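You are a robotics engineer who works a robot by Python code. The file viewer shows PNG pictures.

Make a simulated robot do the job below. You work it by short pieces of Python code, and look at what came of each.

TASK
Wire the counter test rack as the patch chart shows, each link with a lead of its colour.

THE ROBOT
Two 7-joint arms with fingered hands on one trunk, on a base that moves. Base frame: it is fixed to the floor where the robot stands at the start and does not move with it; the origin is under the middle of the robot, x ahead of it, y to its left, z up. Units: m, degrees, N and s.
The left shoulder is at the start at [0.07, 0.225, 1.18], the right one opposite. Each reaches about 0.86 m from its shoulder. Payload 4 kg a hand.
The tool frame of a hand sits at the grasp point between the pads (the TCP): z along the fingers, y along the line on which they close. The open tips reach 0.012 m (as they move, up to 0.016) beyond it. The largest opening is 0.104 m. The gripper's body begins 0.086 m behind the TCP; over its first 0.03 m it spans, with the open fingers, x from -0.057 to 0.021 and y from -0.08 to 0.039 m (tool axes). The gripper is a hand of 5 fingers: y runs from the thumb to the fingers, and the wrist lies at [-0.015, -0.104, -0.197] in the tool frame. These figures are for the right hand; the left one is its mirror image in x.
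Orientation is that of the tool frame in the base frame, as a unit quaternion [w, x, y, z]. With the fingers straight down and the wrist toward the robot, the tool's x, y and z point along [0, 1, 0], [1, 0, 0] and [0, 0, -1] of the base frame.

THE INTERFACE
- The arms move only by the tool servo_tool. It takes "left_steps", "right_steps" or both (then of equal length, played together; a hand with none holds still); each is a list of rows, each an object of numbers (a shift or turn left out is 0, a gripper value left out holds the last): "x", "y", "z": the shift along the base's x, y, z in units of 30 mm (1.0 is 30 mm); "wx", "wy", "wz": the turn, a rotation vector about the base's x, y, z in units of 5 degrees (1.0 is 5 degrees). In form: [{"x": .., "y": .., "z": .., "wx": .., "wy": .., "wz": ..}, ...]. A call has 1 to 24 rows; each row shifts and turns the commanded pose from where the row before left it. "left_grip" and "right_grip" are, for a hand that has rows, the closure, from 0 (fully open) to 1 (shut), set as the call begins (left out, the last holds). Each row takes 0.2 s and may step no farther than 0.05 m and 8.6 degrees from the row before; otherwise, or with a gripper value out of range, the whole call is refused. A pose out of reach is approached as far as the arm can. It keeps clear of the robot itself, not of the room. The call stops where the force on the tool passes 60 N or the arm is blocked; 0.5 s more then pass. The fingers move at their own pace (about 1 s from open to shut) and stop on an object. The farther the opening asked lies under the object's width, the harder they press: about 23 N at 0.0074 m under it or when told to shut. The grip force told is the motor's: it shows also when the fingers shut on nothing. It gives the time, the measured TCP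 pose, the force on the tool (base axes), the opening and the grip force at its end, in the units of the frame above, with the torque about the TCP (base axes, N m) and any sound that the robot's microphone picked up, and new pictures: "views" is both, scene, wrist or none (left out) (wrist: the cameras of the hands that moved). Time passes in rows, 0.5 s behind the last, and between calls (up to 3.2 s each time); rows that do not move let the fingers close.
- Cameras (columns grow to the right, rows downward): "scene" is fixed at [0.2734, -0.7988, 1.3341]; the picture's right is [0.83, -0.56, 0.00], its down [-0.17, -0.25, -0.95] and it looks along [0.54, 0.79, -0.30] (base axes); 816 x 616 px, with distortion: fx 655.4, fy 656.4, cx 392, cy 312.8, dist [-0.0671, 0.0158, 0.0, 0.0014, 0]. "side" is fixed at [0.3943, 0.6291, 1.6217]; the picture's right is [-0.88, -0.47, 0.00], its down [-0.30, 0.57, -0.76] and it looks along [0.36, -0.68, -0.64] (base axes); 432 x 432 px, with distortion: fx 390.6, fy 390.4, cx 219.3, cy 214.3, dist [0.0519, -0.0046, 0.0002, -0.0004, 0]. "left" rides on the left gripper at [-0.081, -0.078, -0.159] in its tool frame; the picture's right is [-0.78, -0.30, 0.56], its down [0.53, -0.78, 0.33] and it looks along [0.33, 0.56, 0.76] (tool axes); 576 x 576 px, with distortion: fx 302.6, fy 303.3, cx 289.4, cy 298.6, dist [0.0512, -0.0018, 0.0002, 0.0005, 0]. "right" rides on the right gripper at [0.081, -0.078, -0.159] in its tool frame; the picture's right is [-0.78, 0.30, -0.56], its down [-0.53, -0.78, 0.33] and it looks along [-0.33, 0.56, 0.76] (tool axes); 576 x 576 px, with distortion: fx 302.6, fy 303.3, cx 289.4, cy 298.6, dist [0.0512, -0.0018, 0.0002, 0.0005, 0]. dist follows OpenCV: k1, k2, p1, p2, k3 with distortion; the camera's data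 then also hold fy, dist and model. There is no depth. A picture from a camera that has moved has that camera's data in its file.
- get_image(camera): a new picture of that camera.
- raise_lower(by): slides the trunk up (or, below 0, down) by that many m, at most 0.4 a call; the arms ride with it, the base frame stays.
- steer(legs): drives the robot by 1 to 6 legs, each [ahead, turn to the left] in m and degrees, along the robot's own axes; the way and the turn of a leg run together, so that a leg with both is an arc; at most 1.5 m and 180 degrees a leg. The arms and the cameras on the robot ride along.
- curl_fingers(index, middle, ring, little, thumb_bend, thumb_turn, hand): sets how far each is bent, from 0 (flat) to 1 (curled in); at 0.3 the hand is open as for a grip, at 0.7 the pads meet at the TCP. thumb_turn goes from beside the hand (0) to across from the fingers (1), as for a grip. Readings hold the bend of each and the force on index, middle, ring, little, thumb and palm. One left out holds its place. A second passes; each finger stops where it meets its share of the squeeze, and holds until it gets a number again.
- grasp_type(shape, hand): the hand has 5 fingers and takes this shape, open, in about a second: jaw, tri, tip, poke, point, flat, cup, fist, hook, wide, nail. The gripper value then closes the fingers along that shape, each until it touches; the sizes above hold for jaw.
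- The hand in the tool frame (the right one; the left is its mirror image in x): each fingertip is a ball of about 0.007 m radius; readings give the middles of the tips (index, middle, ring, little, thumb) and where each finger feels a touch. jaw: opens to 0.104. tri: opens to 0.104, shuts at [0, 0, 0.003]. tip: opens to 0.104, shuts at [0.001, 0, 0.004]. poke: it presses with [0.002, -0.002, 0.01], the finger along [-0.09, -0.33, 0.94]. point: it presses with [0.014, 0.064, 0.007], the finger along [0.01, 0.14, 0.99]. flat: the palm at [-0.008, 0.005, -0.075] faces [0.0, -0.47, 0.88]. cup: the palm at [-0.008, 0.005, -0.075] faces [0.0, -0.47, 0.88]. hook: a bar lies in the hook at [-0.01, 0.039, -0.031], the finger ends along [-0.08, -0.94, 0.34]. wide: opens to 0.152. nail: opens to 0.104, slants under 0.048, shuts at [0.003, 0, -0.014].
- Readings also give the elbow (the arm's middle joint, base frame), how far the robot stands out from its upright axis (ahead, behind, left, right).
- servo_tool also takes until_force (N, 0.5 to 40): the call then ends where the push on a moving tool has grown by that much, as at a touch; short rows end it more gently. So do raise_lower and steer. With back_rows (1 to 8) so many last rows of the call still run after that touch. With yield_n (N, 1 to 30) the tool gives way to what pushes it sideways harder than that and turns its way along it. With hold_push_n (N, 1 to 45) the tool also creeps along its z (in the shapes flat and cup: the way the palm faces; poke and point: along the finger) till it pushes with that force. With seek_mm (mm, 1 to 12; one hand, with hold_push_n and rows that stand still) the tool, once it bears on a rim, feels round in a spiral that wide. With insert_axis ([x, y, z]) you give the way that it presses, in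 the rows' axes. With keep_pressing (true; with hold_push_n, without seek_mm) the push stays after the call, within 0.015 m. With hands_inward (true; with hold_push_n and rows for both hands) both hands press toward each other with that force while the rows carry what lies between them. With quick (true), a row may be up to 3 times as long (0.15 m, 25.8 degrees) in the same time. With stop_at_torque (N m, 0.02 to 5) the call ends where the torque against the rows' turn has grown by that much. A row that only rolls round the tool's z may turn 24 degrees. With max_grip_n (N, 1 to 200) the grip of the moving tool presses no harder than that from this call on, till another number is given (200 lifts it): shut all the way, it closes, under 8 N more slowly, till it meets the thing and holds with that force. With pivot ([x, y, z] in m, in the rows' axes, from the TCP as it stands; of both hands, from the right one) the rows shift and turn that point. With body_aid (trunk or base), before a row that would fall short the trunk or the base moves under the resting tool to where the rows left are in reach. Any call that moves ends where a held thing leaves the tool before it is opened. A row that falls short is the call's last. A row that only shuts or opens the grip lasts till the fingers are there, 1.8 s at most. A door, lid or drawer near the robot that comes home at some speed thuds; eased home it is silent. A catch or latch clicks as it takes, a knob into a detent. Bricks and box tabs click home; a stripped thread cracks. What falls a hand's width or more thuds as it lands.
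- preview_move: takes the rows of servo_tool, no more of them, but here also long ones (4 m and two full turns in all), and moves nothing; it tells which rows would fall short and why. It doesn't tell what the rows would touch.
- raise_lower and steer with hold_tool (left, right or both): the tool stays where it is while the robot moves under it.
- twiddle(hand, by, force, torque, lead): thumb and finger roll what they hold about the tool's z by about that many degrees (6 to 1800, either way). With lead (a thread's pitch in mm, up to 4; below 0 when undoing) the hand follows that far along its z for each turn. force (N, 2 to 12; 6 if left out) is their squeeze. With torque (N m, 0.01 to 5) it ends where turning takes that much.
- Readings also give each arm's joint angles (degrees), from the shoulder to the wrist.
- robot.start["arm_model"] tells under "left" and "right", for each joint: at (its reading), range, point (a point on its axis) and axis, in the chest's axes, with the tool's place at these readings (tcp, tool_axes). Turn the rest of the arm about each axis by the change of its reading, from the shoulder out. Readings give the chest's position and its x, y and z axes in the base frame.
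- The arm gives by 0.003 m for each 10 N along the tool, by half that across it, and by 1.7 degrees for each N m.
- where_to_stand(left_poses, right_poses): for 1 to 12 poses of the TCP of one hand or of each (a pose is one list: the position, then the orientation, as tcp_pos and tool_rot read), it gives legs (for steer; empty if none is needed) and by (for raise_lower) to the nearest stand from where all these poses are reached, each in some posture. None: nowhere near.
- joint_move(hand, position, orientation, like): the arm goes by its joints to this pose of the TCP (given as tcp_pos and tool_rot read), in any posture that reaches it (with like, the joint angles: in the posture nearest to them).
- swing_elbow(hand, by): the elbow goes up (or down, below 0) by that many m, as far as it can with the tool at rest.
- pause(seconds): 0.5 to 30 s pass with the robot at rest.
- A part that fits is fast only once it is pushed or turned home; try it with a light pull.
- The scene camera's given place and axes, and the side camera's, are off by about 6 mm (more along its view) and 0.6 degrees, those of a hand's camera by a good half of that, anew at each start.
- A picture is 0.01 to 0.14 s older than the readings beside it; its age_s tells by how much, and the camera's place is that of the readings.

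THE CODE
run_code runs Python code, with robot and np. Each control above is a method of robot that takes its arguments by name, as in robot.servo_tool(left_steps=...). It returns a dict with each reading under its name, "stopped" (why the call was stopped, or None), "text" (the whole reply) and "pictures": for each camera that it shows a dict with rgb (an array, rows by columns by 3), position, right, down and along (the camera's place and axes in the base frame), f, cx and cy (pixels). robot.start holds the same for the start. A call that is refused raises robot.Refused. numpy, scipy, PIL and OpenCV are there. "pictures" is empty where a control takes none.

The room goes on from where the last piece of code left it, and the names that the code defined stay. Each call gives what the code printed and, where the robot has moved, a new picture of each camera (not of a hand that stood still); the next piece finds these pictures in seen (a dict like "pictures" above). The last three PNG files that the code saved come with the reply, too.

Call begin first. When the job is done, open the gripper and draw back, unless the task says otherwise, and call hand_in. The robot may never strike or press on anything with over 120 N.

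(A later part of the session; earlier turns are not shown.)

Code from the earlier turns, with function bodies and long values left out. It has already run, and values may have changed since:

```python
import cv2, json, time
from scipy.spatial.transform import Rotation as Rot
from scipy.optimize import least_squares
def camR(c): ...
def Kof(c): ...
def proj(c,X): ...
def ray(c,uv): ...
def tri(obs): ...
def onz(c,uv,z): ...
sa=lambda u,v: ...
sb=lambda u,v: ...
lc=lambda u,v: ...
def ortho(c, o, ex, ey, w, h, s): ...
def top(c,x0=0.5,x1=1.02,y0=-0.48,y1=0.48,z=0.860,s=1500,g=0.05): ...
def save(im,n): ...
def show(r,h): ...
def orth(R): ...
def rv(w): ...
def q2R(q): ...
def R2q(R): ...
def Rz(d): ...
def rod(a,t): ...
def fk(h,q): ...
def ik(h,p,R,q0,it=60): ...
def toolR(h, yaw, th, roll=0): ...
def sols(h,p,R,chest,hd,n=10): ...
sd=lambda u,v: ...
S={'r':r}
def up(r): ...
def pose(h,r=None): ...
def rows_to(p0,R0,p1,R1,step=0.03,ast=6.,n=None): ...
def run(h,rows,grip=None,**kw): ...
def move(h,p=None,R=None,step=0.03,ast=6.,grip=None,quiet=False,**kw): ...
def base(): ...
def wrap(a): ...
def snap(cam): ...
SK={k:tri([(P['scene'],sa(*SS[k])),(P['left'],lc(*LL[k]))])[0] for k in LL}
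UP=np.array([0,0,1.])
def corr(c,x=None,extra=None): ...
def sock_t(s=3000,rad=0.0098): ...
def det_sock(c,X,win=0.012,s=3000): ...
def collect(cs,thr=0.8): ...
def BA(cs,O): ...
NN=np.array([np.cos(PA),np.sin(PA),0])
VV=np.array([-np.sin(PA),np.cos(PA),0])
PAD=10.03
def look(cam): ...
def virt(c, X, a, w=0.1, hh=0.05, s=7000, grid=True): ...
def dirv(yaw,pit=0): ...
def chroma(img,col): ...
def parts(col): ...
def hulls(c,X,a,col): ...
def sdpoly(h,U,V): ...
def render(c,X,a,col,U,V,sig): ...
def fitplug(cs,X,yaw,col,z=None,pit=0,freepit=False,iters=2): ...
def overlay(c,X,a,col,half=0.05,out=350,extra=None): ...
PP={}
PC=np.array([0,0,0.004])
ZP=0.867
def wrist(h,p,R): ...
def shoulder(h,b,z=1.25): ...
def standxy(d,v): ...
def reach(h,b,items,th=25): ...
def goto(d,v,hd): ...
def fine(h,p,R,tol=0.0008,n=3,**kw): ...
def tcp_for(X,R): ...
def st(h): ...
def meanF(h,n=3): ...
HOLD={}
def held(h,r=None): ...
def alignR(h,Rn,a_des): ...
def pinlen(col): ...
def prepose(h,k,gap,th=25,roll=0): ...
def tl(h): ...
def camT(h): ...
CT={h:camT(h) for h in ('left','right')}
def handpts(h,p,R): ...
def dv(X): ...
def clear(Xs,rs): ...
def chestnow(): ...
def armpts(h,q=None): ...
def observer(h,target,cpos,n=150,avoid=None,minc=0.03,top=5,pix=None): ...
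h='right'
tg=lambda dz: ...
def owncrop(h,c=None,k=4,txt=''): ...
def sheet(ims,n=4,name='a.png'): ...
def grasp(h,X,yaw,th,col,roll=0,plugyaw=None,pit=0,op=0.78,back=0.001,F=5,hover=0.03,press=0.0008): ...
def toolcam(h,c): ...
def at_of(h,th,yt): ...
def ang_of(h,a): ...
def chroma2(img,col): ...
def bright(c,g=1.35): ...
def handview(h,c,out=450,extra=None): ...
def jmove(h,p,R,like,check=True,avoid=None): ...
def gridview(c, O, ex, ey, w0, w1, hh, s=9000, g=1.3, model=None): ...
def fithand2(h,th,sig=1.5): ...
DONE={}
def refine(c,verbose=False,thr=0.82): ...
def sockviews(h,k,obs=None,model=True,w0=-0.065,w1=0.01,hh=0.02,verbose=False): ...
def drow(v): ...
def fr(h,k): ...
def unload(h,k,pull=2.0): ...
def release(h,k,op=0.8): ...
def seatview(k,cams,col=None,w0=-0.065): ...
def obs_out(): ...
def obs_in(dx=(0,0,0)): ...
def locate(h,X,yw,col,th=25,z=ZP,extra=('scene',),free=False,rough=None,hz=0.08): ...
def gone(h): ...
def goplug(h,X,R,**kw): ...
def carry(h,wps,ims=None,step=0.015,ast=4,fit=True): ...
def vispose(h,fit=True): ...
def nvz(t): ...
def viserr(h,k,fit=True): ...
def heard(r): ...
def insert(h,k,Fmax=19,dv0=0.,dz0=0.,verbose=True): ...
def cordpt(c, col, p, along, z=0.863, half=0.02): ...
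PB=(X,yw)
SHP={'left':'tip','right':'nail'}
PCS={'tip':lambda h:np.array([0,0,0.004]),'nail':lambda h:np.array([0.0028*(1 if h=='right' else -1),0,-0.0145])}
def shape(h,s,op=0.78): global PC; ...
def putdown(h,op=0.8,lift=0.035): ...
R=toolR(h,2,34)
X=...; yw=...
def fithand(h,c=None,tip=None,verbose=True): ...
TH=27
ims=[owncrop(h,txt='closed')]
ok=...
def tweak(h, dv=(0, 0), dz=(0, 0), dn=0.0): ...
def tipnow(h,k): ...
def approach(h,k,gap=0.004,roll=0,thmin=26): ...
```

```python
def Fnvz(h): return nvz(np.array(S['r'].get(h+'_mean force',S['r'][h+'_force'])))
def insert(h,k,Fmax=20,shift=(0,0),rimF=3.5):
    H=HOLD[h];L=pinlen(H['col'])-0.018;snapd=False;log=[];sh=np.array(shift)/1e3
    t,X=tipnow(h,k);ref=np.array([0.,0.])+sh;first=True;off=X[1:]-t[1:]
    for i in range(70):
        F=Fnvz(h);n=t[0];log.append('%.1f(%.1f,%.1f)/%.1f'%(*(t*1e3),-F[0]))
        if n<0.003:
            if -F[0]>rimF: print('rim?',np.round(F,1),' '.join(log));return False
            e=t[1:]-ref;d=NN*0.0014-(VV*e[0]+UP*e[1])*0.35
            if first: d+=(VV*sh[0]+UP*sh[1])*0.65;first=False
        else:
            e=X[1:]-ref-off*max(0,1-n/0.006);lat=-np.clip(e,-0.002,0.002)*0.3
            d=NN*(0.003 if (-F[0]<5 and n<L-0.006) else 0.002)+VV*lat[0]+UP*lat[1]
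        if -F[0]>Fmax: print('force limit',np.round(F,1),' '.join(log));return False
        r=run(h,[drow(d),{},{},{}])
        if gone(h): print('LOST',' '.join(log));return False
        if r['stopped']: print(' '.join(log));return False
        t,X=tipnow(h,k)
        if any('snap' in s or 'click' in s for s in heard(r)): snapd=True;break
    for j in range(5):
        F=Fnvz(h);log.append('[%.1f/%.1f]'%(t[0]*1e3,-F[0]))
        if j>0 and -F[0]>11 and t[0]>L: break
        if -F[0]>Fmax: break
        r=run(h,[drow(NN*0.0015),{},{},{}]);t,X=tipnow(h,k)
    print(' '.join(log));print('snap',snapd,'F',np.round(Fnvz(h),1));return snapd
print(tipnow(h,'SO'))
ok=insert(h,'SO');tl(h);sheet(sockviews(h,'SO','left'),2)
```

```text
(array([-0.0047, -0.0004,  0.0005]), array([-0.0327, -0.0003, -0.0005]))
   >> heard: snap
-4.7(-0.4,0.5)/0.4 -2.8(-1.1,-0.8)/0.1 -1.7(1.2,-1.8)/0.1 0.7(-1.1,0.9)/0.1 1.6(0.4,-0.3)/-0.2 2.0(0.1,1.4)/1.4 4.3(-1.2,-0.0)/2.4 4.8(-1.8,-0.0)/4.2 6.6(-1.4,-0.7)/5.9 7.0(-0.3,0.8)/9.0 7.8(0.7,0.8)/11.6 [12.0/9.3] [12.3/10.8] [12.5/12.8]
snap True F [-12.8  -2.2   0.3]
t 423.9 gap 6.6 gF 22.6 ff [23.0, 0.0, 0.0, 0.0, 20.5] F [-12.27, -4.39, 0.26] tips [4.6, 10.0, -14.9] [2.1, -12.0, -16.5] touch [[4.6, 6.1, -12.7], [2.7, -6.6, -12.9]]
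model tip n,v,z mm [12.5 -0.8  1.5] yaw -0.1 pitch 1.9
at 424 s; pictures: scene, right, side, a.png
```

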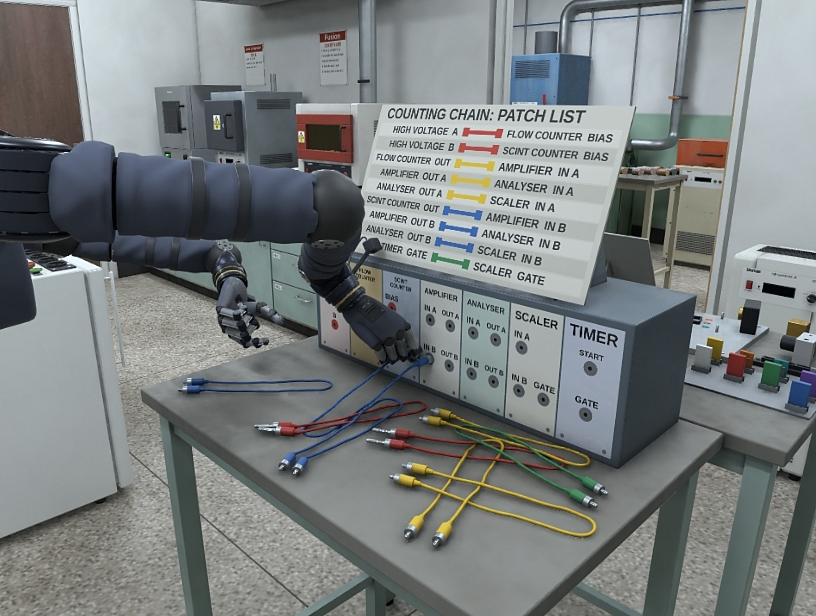

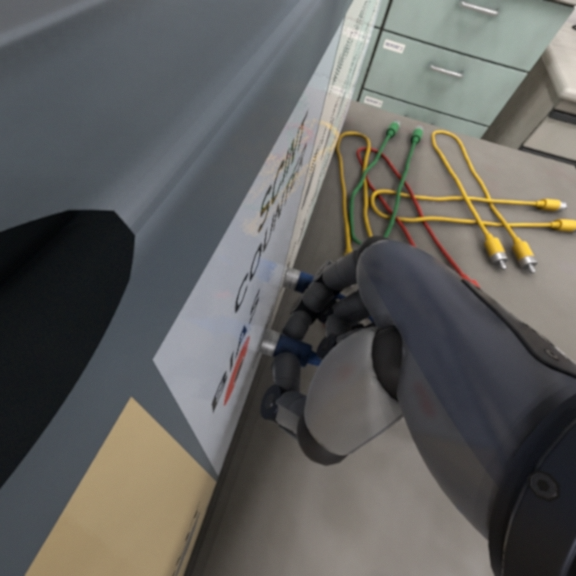

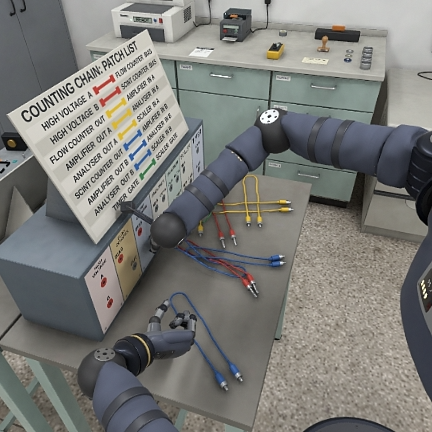

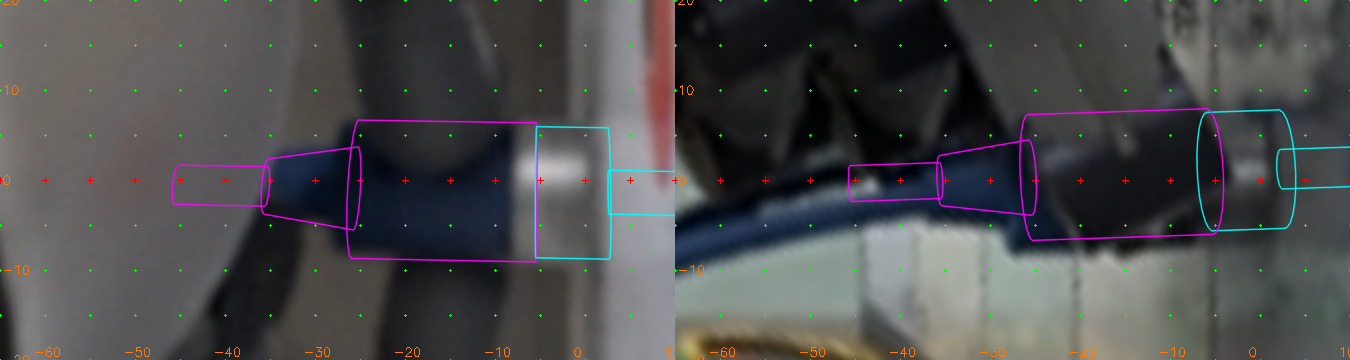

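```python
def finish(h,k,op=0.81,pull=2.0):
    unload(h,k,pull);col=HOLD[h]['col']
    F=np.array(S['r'].get(h+'_mean force',S['r'][h+'_force']))
    run(h,[drow(NN*np.clip((F@NN)/1800,0,0.002)),{}]);run(h,[{}]*3,grip=op,max_grip_n=5);tl(h)
    p,R=pose(h);u=-R[:,2]-NN*0.25;u/=np.linalg.norm(u)
    r=run(h,[drow(u*0.005)]*4+[drow(u*0.012)]*3+[{}],until_force=3);DONE[k]=col;HOLD.pop(h)
    if r['stopped']: tl(h)
    return not r['stopped']
ok=finish(h,'SO');sheet(seatview('SO',['right','left']),2)
obs_out()
R=toolR(h,95,20);p,_=pose(h);move(h,p-NN*0.06+UP*0.03,None,quiet=True);move(h,[0.62,-0.06,1.02],R,quiet=True)
c=refine(look(h));cs=look('scene')
save(np.vstack([top(k,x0=0.52,x1=0.95,y0=-0.2,y1=0.35,s=1900,z=0.865) for k in (c,cs)]),'b.png')
```

```text
tip n,v,z [ 9.6 -0.9  0.1] F n,v,z [ 2.1 -0.6  0.1] gF 22.8 gap 0.0067
t 432.2 gap 20.3 gF 0.0 ff [1.4, 0.1, 0.0, 0.0, 0.0] F [0.09, 0.66, 0.44] tips [3.6, 17.0, -13.6] [2.1, -18.0, -14.8] touch [[-0.3, 40.6, -20.9], '--']
right at [ 0.6974 -0.0085  1.0031] err 94.5mm 37.2deg F [0.9, 0.8, -0.7] q [98, 90, -120, 144, -153, 77, -51] elb z 1.25
at 440 s; pictures: scene, right, left, side, a.png, b.png
```

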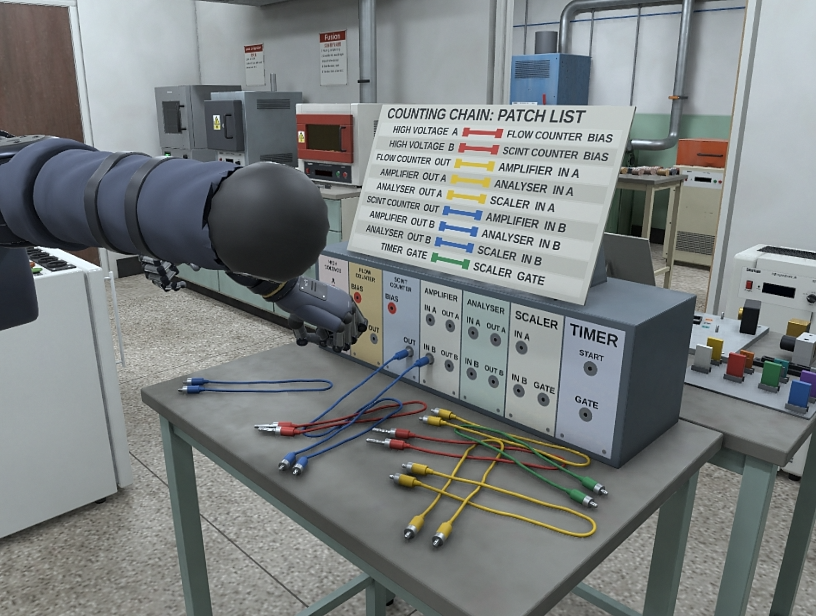

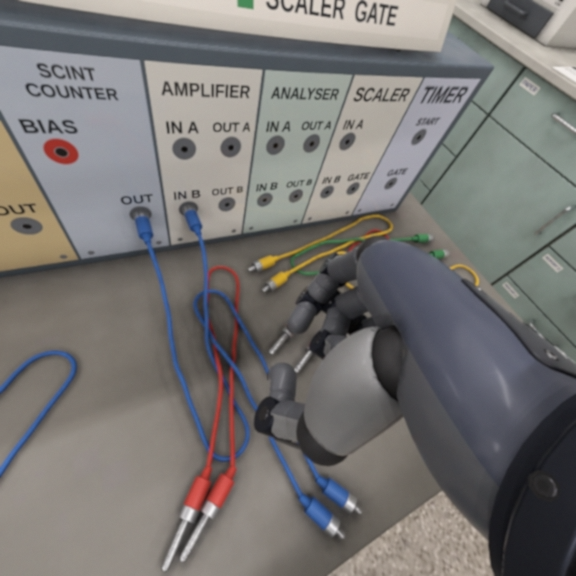

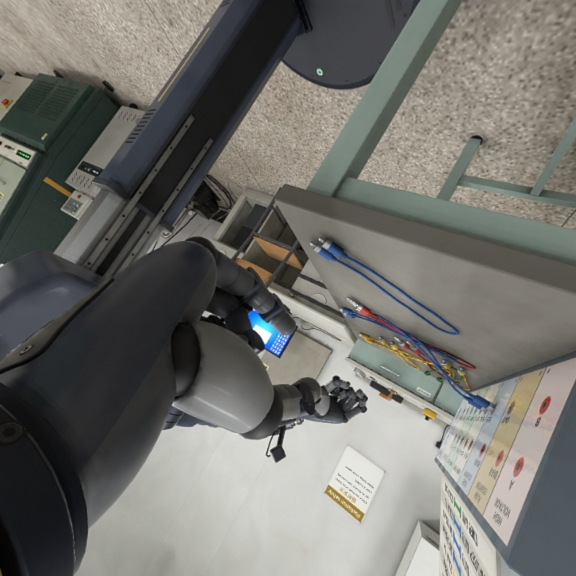

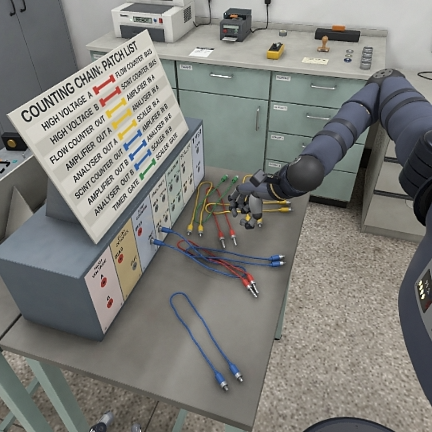

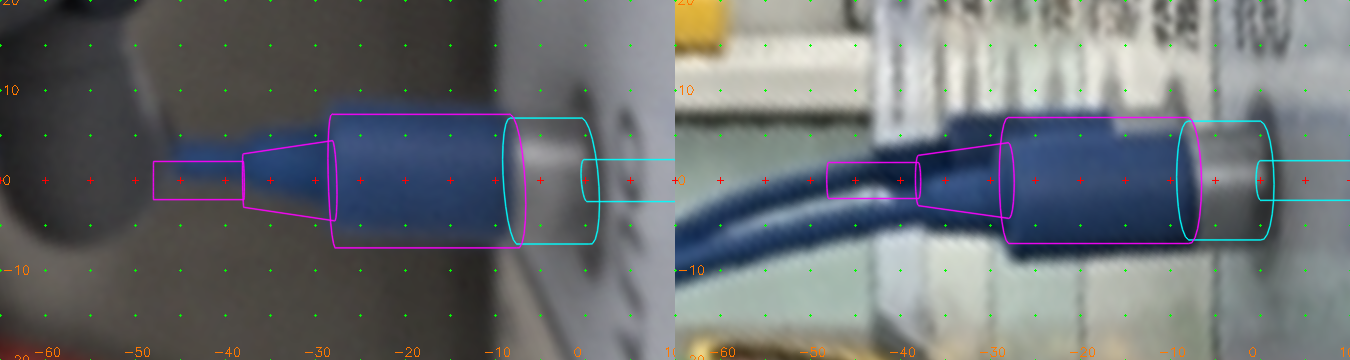

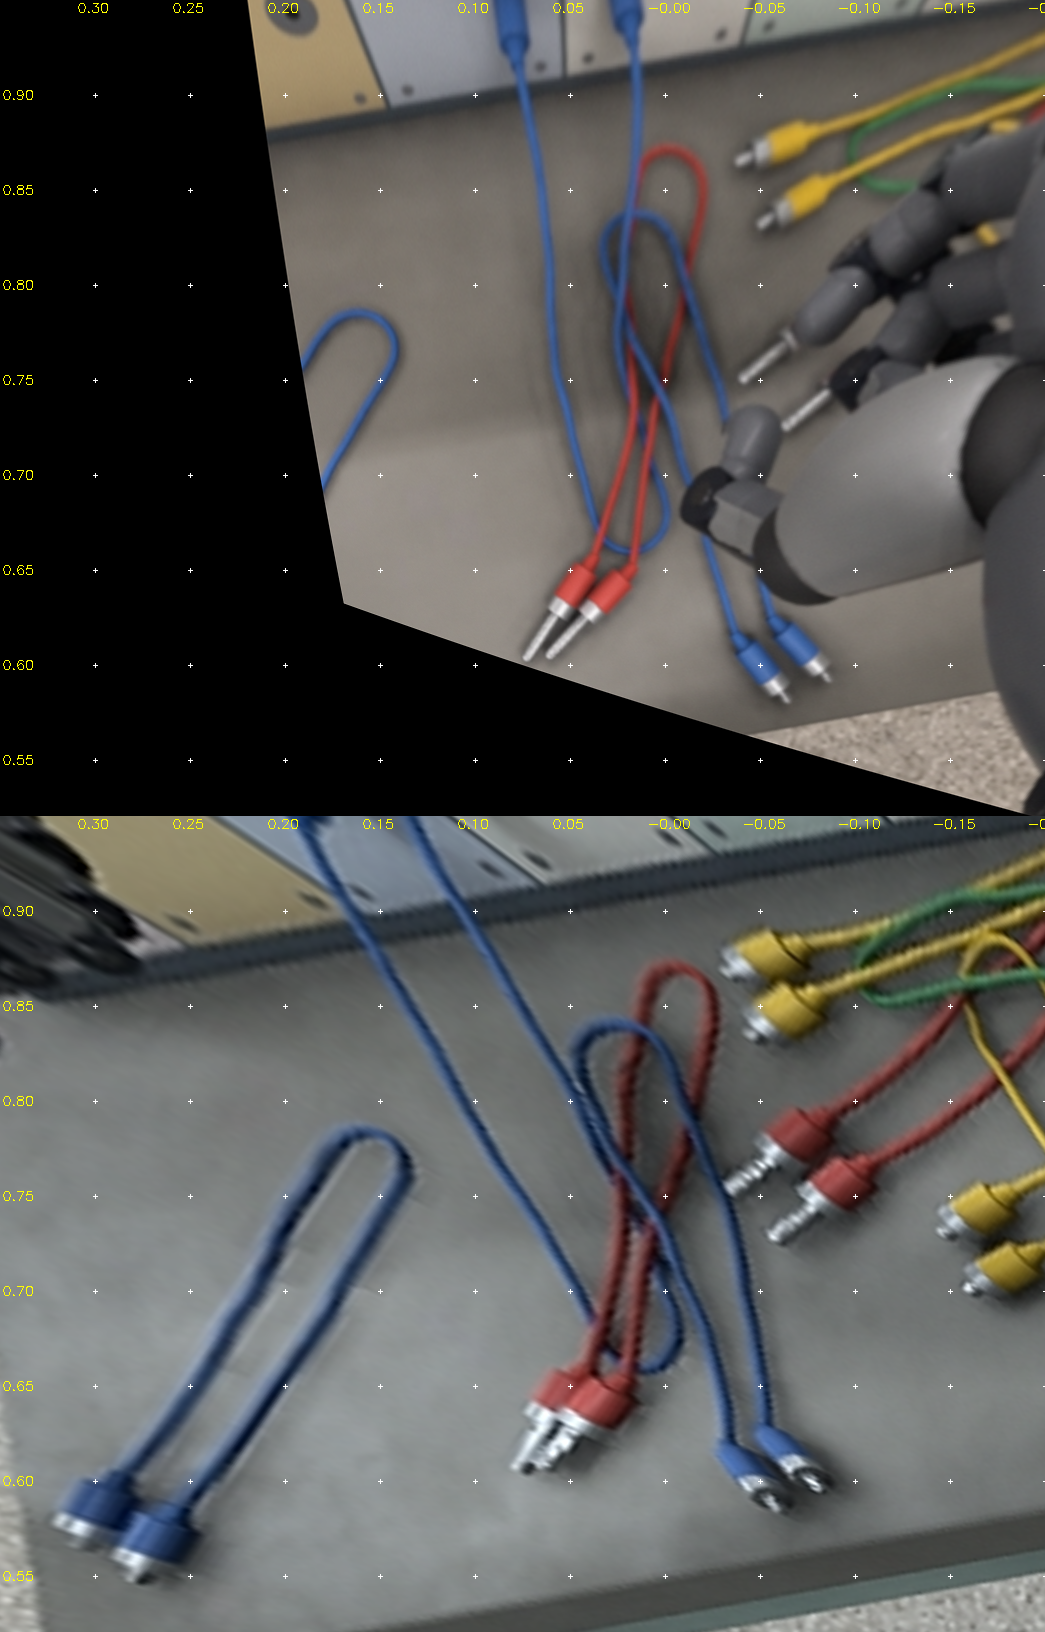

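```python
def wdist(h,p,R):
    ch,hd=chestnow();return np.linalg.norm(wrist(h,p,R)-shoulder(h,np.r_[ch[:2],hd],ch[2]))
def move(h,p=None,R=None,step=0.03,ast=6.,grip=None,quiet=False,settle=1,**kw):
    p0,R0=pose(h); p=p0 if p is None else np.array(p,float); R=R0 if R is None else R
    w=wdist(h,p,R)
    if not 0.235<w<0.63: raise RuntimeError('wrist distance %.3f'%w)
    r=run(h,rows_to(p0,R0,p,R,step,ast)+[{}]*settle,grip,**kw)
    p1,R1=pose(h); ep=np.linalg.norm(p1-p)*1e3; ea=np.degrees(Rot.from_matrix(R1@R.T).magnitude())
    if not quiet or ep>5 or ea>2: print(h,'at',p1,'err %.1fmm %.1fdeg'%(ep,ea),'F',r[h+'_force'],'q',np.round(r[h+'_joint angles']).astype(int).tolist(),'elb z %.2f'%r[h+'_elbow'][2])
    if (ep>15 or ea>6) and not r['stopped']: raise RuntimeError('move fell short')
    return r
move(h,[0.73,-0.02,1.0],toolR(h,70,15),quiet=True)
shape(h,'tip')
X,yw,pt,ims=locate(h,PP['Y3a'][0],115,'yellow',th=15,hz=0.07,free=True)
c=refine(look(h));cs=look('scene')
Xb,ywb,_,e=fitplug([c,cs],PP['Y3b'][0],113,'yellow',z=ZP);print(Xb,ywb,e,np.linalg.norm(Xb-X))
sheet(ims)
```

```text
plug [ 0.8438 -0.0716  0.8685] yaw 119.6 pit -2.0 rms 0.18 d 0.081 v -0.044
[ 0.8731 -0.0616  0.8669] 111.00675749998534 0.16855753790268715 0.03094036699230255
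at 450 s; pictures: scene, right, side, a.png
```

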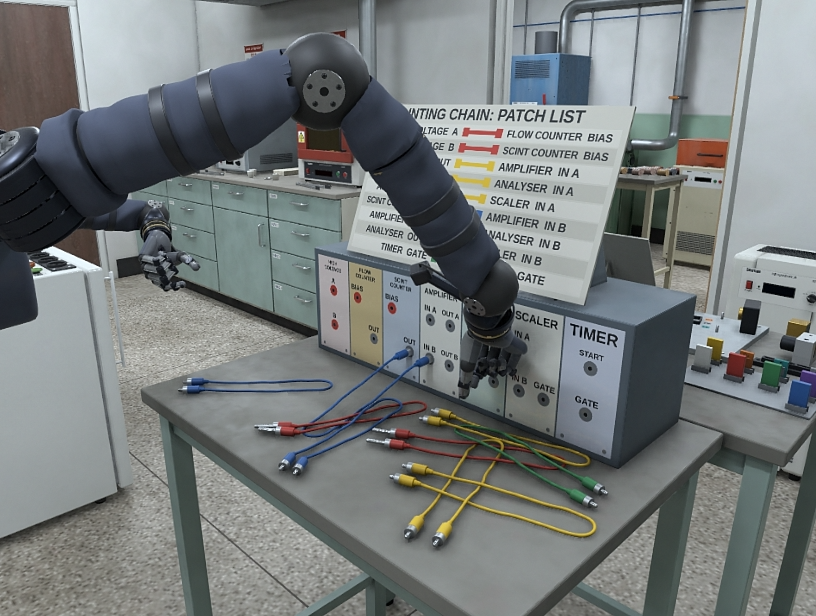

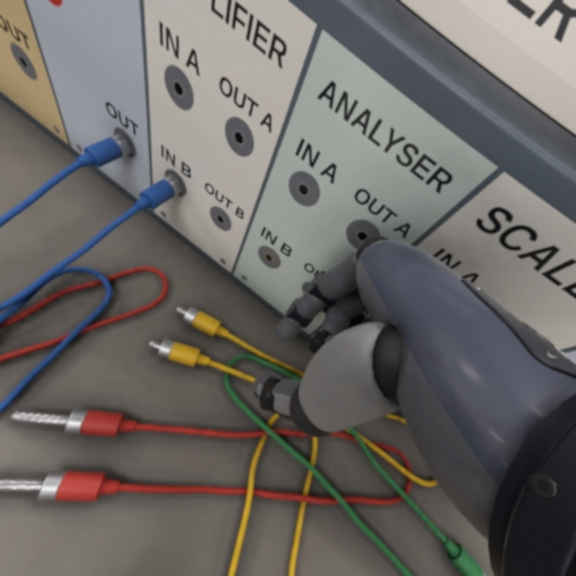

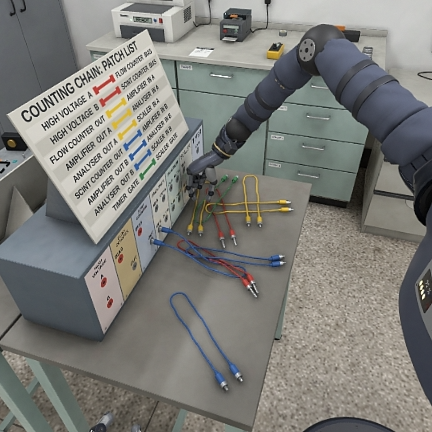

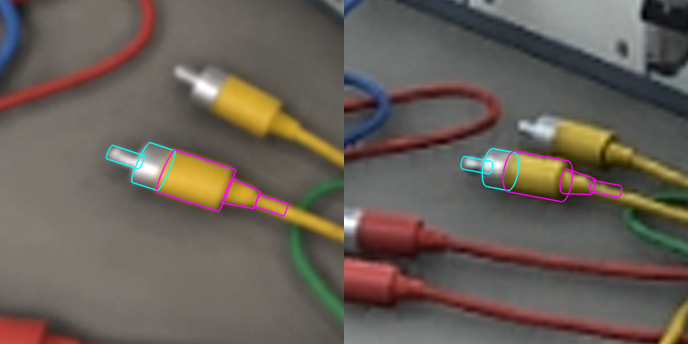

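```python
TH=14;ims=[]
ok=grasp(h,np.r_[X[:2],0.8675],118,TH,'yellow',op=0.81,back=0.001,F=6,hover=0.035)
if ok:
    ok=carry(h,[([0.835,-0.055,0.895],toolR(h,118,TH)),([0.79,0.03,0.915],toolR(h,112,TH)),([0.775,0.14,0.91],toolR(h,102,TH)),([0.775,0.265,0.882],toolR(h,92,TH))],ims,step=0.018,fit=False)
if ok:
    Xd,yd=putdown(h);X,yw,pt,im2=locate(h,np.r_[Xd[:2],ZP],yd,'yellow',free=True);sheet(im2,4,'b.png')
if ims: sheet(ims)
```

```text
pinch at [ 0.8452 -0.074   0.8703] aim [ 0.8443 -0.0725  0.8675]
t 457.2 gap 19.7 gF 0.0 ff [0.2, 0.0, 0.0, 0.1, 0.0] F [-0.01, -0.14, 0.27] tips [0.1, 17.4, 3.3] [0.6, -18.2, 3.6] touch ['--', '--']
t 459.5 gap 7.5 gF 6.1 ff [5.1, 0.1, 0.0, 0.0, 5.1] F [-0.02, 0.04, 0.57] tips [1.2, 8.9, 3.6] [-0.8, -13.0, 3.3] touch [[0.1, 4.8, 5.2], [0.1, -8.3, 5.0]]
   at [ 0.835 -0.052  0.892] F [0.1 0.6 0.2] gF 5.9 gap 0.0074 q [-60, 128, -1, 86, -126, -19, -103]
   at [0.789 0.027 0.916] F [ 0.6 -0.3 -0.6] gF 6.4 gap 0.0074 q [-59, 112, 22, 107, -128, 15, -108]
   at [0.776 0.142 0.908] F [-0.4  0.5 -1.2] gF 5.6 gap 0.0074 q [-67, 136, 26, 112, -159, 32, -48]
STOPPED: stopped in row 1 (right hand): the held thing left the tool; the commanded pose is now the measured one
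right at [0.7769 0.1386 0.9152] err 125.5mm 9.9deg F [0.1, 0.1, -0.6] q [-66, 136, 25, 112, -159, 32, -48] elb z 1.34
LOST
at 468 s; pictures: scene, right, side, a.png
```

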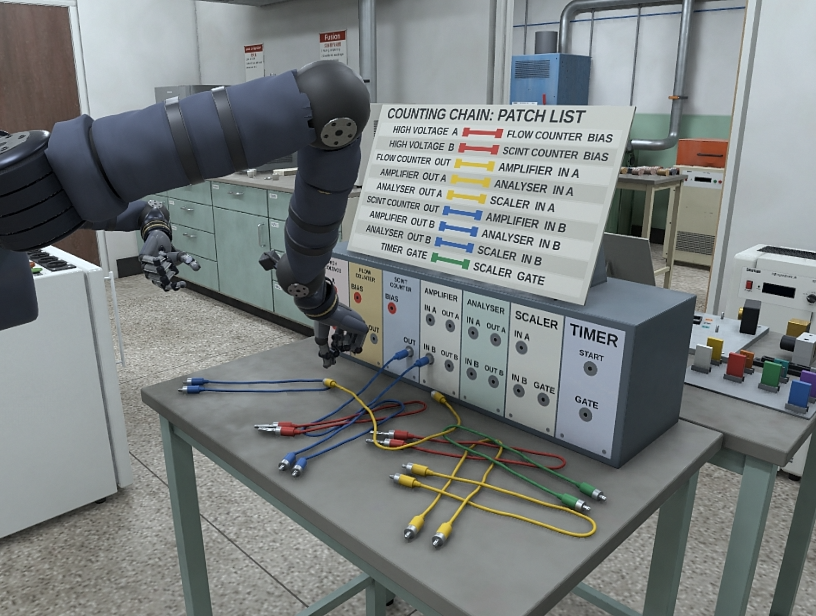

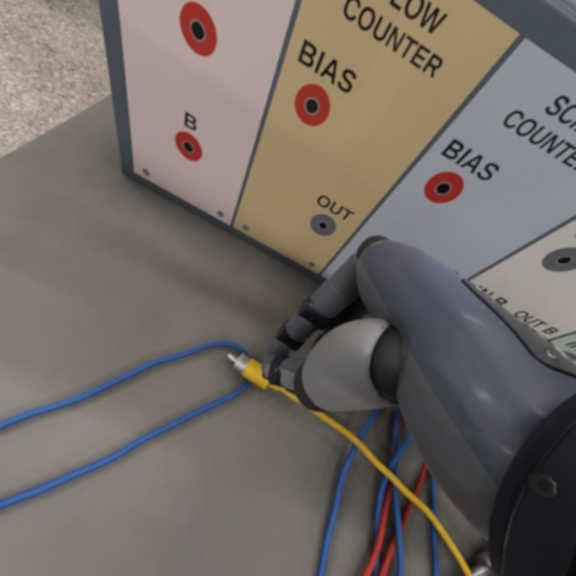

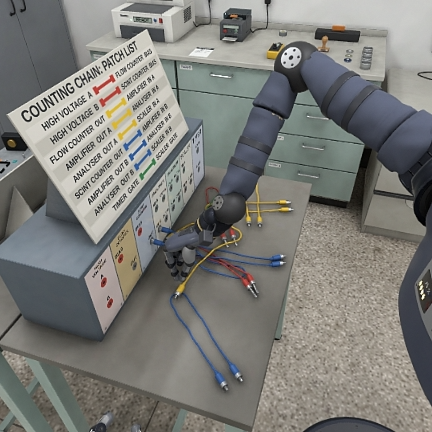

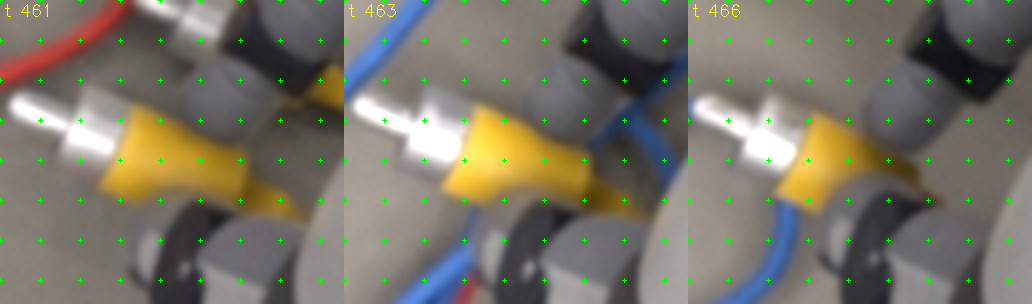

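```python
HOLD.pop(h,None)
R=toolR(h,80,15)
move(h,[0.74,0.10,1.0],R,grip=0.78,max_grip_n=6)
move(h,[0.66,-0.02,1.12],toolR(h,70,0))
p,R=pose(h)
r=jmove(h,p,R,[95,70,-100,135,-130,75,-50],avoid=armpts('left'))
```

```text
right at [0.7405 0.0992 1.0019] err 2.1mm 0.2deg F [0.0, 0.6, 0.2] q [-48, 132, 22, 130, -141, 52, -43] elb z 1.40
Traceback (most recent call last):
  File "code52", line 5, in <module>
    move(h,[0.66,-0.02,1.12],toolR(h,70,0))
    ~~~~^^^^^^^^^^^^^^^^^^^^^^^^^^^^^^^^^^^
  File "code50", line 7, in move
    if not 0.235<w<0.63: raise RuntimeError('wrist distance %.3f'%w)
                         ^^^^^^^^^^^^^^^^^^^^^^^^^^^^^^^^^^^^^^^^^^^
RuntimeError: wrist distance 0.230
at 470 s; pictures: scene, right, side
```

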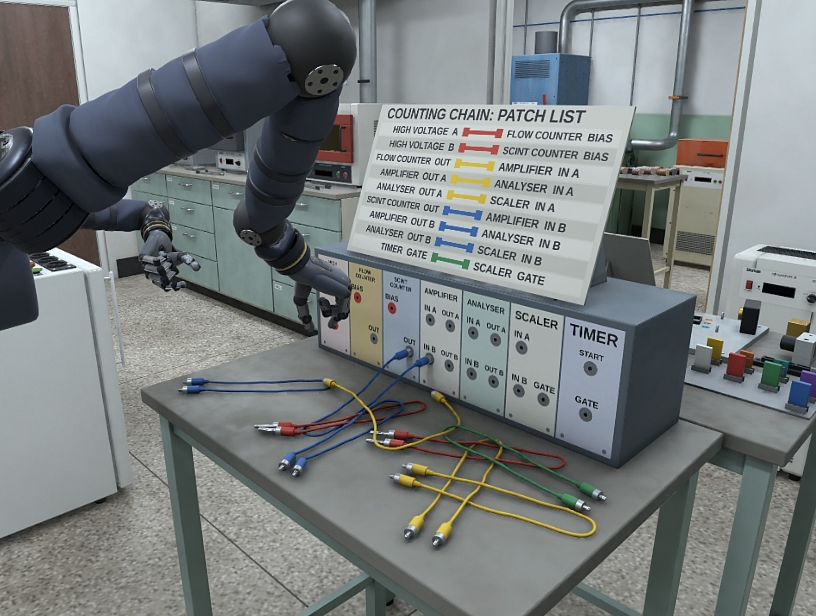

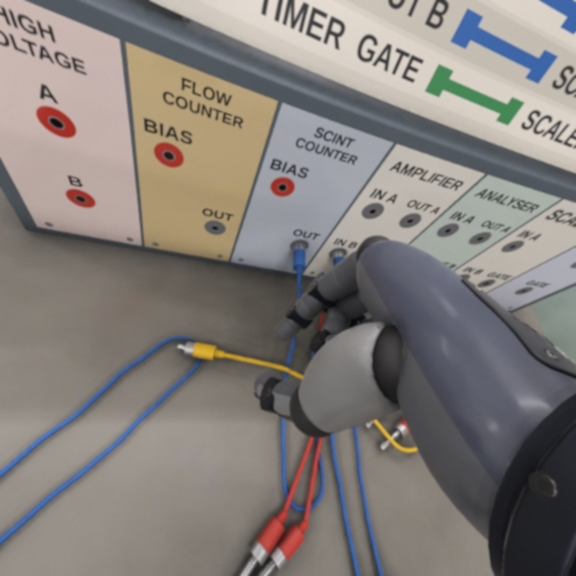

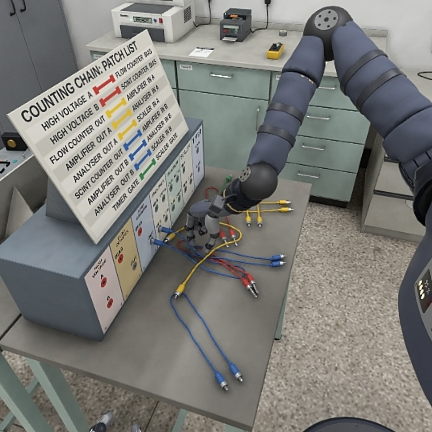

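```python
move(h,[0.70,-0.20,1.10],toolR(h,100,10))
p,R=pose(h)
r=jmove(h,p,R,[85,70,-95,120,-130,55,-70],avoid=armpts('left'))
c=refine(look(h));cs=look('scene')
save(np.vstack([top(k,x0=0.56,x1=0.98,y0=-0.40,y1=0.22,s=1900,z=0.865) for k in (c,cs)]),'b.png')
```

```text
right at [ 0.6985 -0.1996  1.0983] err 2.3mm 0.3deg F [-0.2, 1.1, -1.0] q [5, 144, -59, 117, -144, -21, -83] elb z 1.52
jmove ik True [  93.  121.  -86.  117.  -85.   59. -168.] clear 0.204 other 0.542
right [0.6987, -0.1993, 1.0978] [86.0, 120.7, -81.2, 117.5, -83.2, 56.1, -168.0]
at 476 s; pictures: scene, right, side, b.png
```

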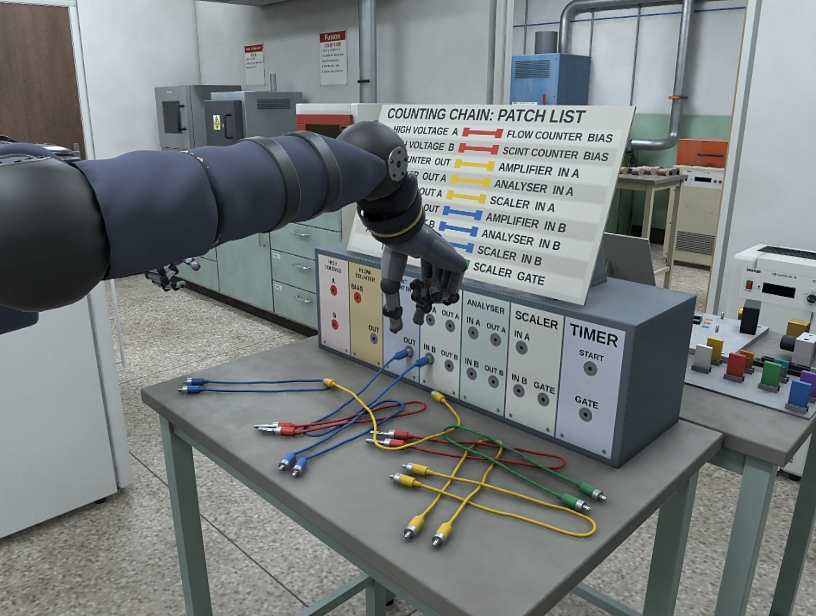

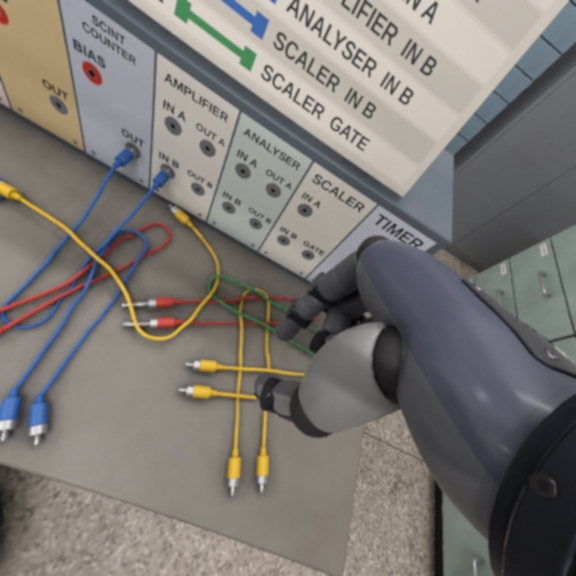

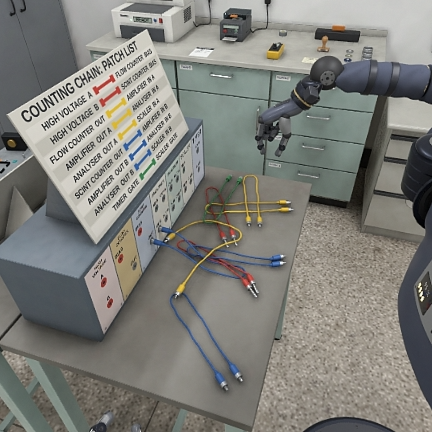

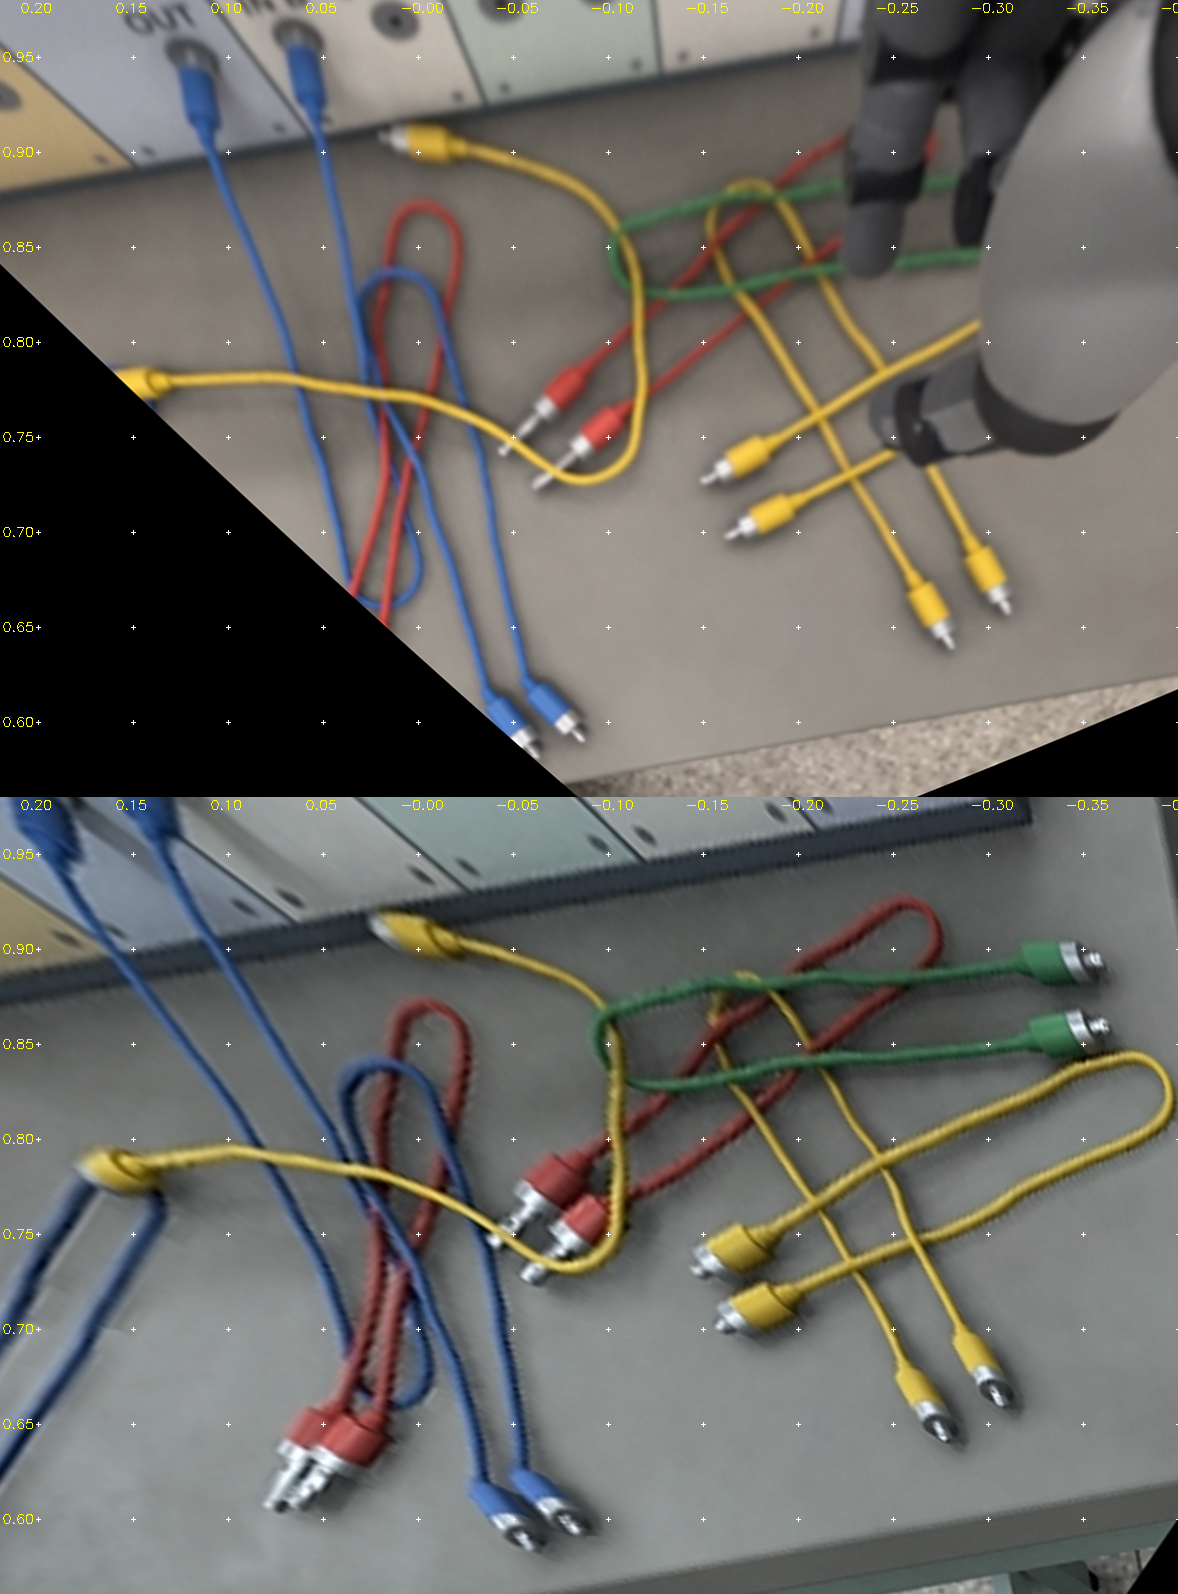

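```python
R=toolR(h,88,25)
r=jmove(h,[0.775,0.06,1.06],R,[95,40,-115,115,-130,65,-60],avoid=armpts('left'))
if r is not None:
    shape(h,'nail')
    R=toolR(h,88,25);move(h,tcp_for([0.775,0.11,0.985],R),R)
    c=refine(look(h));cs=look('scene');cl=refine(look('left'))
    X,yw,pt,e=fitplug([c,cs,cl],[0.778,0.152,0.871],92,'yellow',freepit=True);print(X,yw,pt,e)
    sheet([overlay(bright(x,1.1),X,dirv(yw,pt),'yellow',half=0.06,out=400) for x in (c,cs,cl)],3)
```

```text
jmove ik True [ 112.   83. -118.  124. -123.   50.  -93.] clear 0.090 other 0.416
right [0.7756, 0.0596, 1.0589] [91.4, 83.6, -97.3, 124.3, -124.0, 51.9, -94.3]
right at [0.7749 0.1135 0.9732] err 2.5mm 0.1deg F [-0.8, -0.1, -0.6] q [81, 71, -102, 120, -144, 49, -76] elb z 1.23
[0.7755 0.1403 0.8729] 89.47684581167054 -9.957786743134223 0.1314470912175321
at 483 s; pictures: scene, right, side, a.png
```

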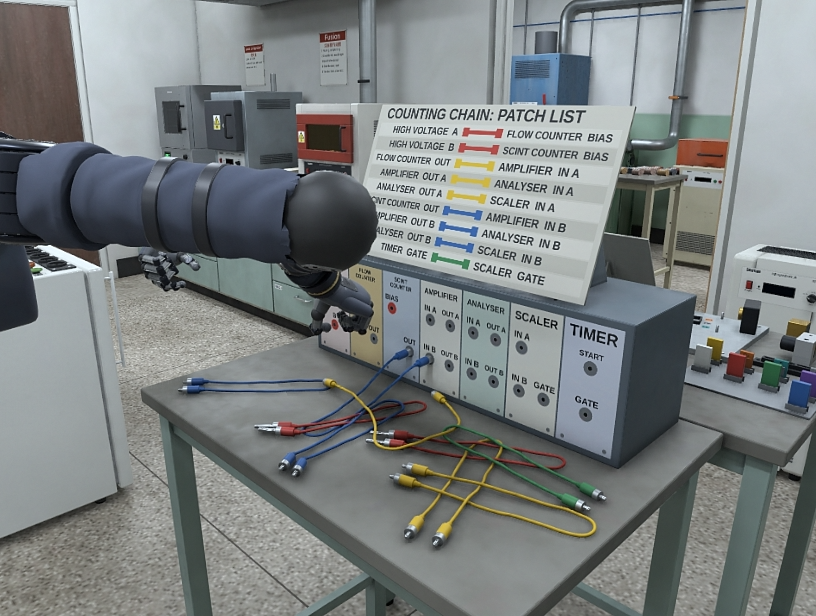

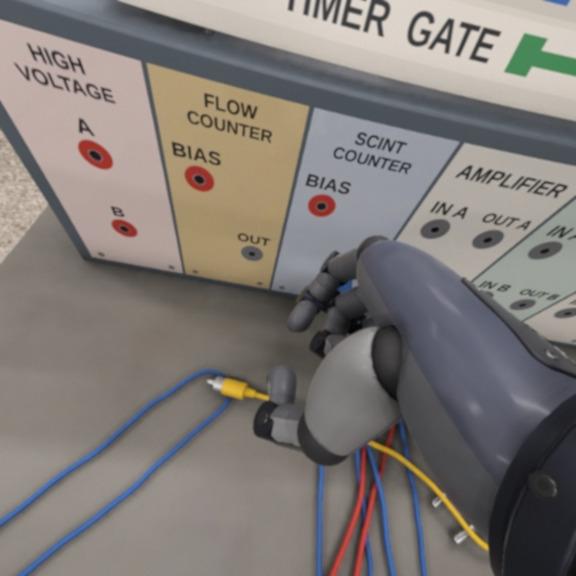

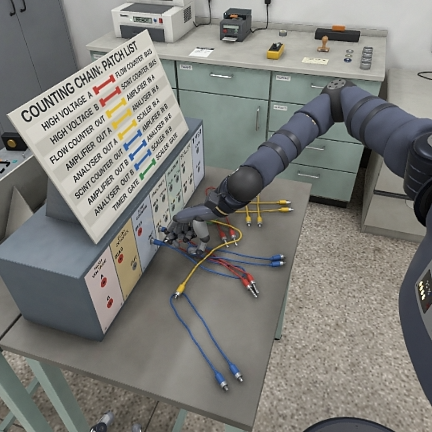

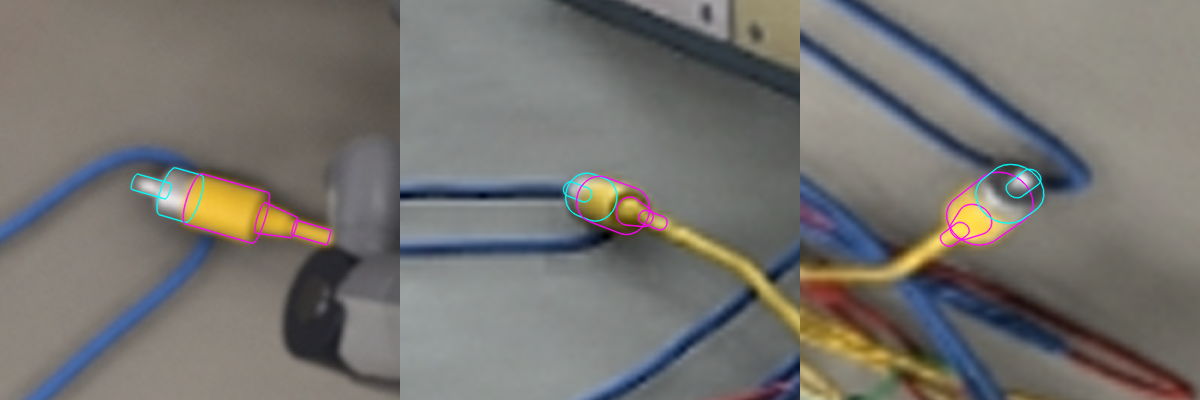

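```python
def grasp(h,X,yaw,th,col,roll=0,plugyaw=None,pit=0,op=0.78,back=0.0,F=6,hover=0.03,maxoff=0.0024):
    PC=PCS[SHP[h]](h);R=toolR(h,yaw,th,roll);a=dirv(yaw if plugyaw is None else plugyaw,pit);Xg=np.array(X)-a*back;T=lambda Y:Y-R@PC
    r=move(h,T(Xg+UP*hover),R,quiet=True,grip=op,max_grip_n=F,until_force=5 if False else None) if False else move(h,T(Xg+UP*hover),R,quiet=True,grip=op,max_grip_n=F)
    if r['stopped']: return False
    fine(h,T(Xg+UP*hover),R,tol=0.0012,n=1)
    t=T(Xg+UP*0.011);r=move(h,t,R,quiet=True,step=0.007,until_force=4)
    if r['stopped']: tl(h);return False
    fine(h,t,R,n=2)
    for i in range(6):
        p,Rr=pose(h);e=Xg-(p+Rr@PC);dz=e[2]-0.0008
        Fz=S['r'].get(h+'_mean force',[0,0,0])[2] if i else 0
        if Fz>2.0 or (dz>-0.0006 and i): break
        n=int(np.ceil(abs(dz)/0.002));lat=np.r_[e[:2]*0.5,0] if Fz<0.7 else np.zeros(3)
        stp=min(-0.0008,dz if i==0 else max(dz,-0.0015));n=n if i==0 else 1
        r=run(h,[drow((lat+UP*stp)/n)]*n+[{},{},{}],until_force=3.5) if i==0 else run(h,[drow(lat+UP*stp),{},{},{}])
    p,Rr=pose(h);Pn=p+Rr@PC;print('pinch-aim mm',np.round((Pn-Xg)*1e3,1));tl(h)
    if Pn[2]>X[2]+maxoff: print('too high, not closing');return False
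    r=run(h,[{}]*4,grip=1.0,max_grip_n=F);p,Rr=pose(h);tl(h)
    Xt=Rr.T@(np.array(X)-p);Xt[1]=-0.001;at=Rr.T@a;at[1]=0;at/=np.linalg.norm(at)
    HOLD[h]=dict(X=Xt,a=at,col=col);sg=1 if h=='right' else -1;th0=ang_of(h,at)[0]
    HOLD[h]['th0']=th0;HOLD[h]['off']=float((Xt-PC)@np.array([-at[2]*sg,0,abs(at[0])])*1e3);print('th %.1f off %.1f'%(th0,HOLD[h]['off']))
    return not gone(h)
def up(r):
    S['r']=r
    if r.get('stopped') and 'changed by as much' not in r['stopped']: print('STOPPED:',r['stopped'])
    for l in r['text'].split('\n'):
        if 'sound' in l or 'heard' in l: print('   >>',l)
    return r
ims=[]
ok=grasp(h,X,yw,22,'yellow',pit=pt);ims.append(owncrop(h,txt='closed'))
if ok: ok=carry(h,[(X+UP*0.015,toolR(h,yw,22))],ims,step=0.006,fit=False)
if ok: run(h,[{}]*3,grip=1.0,max_grip_n=200);tl(h);ims.append(owncrop(h,txt='full'))
sheet(ims)
```

```text
pinch-aim mm [ 1.   0.6 -1.2]
t 489.8 gap 23.8 gF 0.1 ff [0.1, 0.0, 0.0, 0.0, 0.0] F [-0.17, -0.06, -0.05] tips [3.2, 18.6, -13.7] [2.0, -20.0, -15.7] touch ['--', '--']
t 491.5 gap 8.6 gF 5.9 ff [5.5, 0.0, 0.0, 0.0, 5.4] F [0.19, 0.13, 0.21] tips [3.9, 10.4, -14.1] [3.3, -14.2, -14.7] touch [[3.2, 5.7, -13.7], [2.0, -8.3, -15.2]]
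th 32.0 off -1.0
   at [0.775 0.14  0.888] F [-0.3  0.4 -0.1] gF 5.9 gap 0.0085 q [70, 60, -104, 110, -160, 46, -65]
t 493.6 gap 6.5 gF 23.3 ff [21.0, 0.1, 0.0, 0.0, 21.2] F [0.07, -0.25, -0.09] tips [2.9, 8.5, -14.2] [1.8, -12.5, -16.7] touch [[3.6, 6.1, -14.2], [3.4, -7.7, -13.4]]
at 494 s; pictures: scene, right, side, a.png
```

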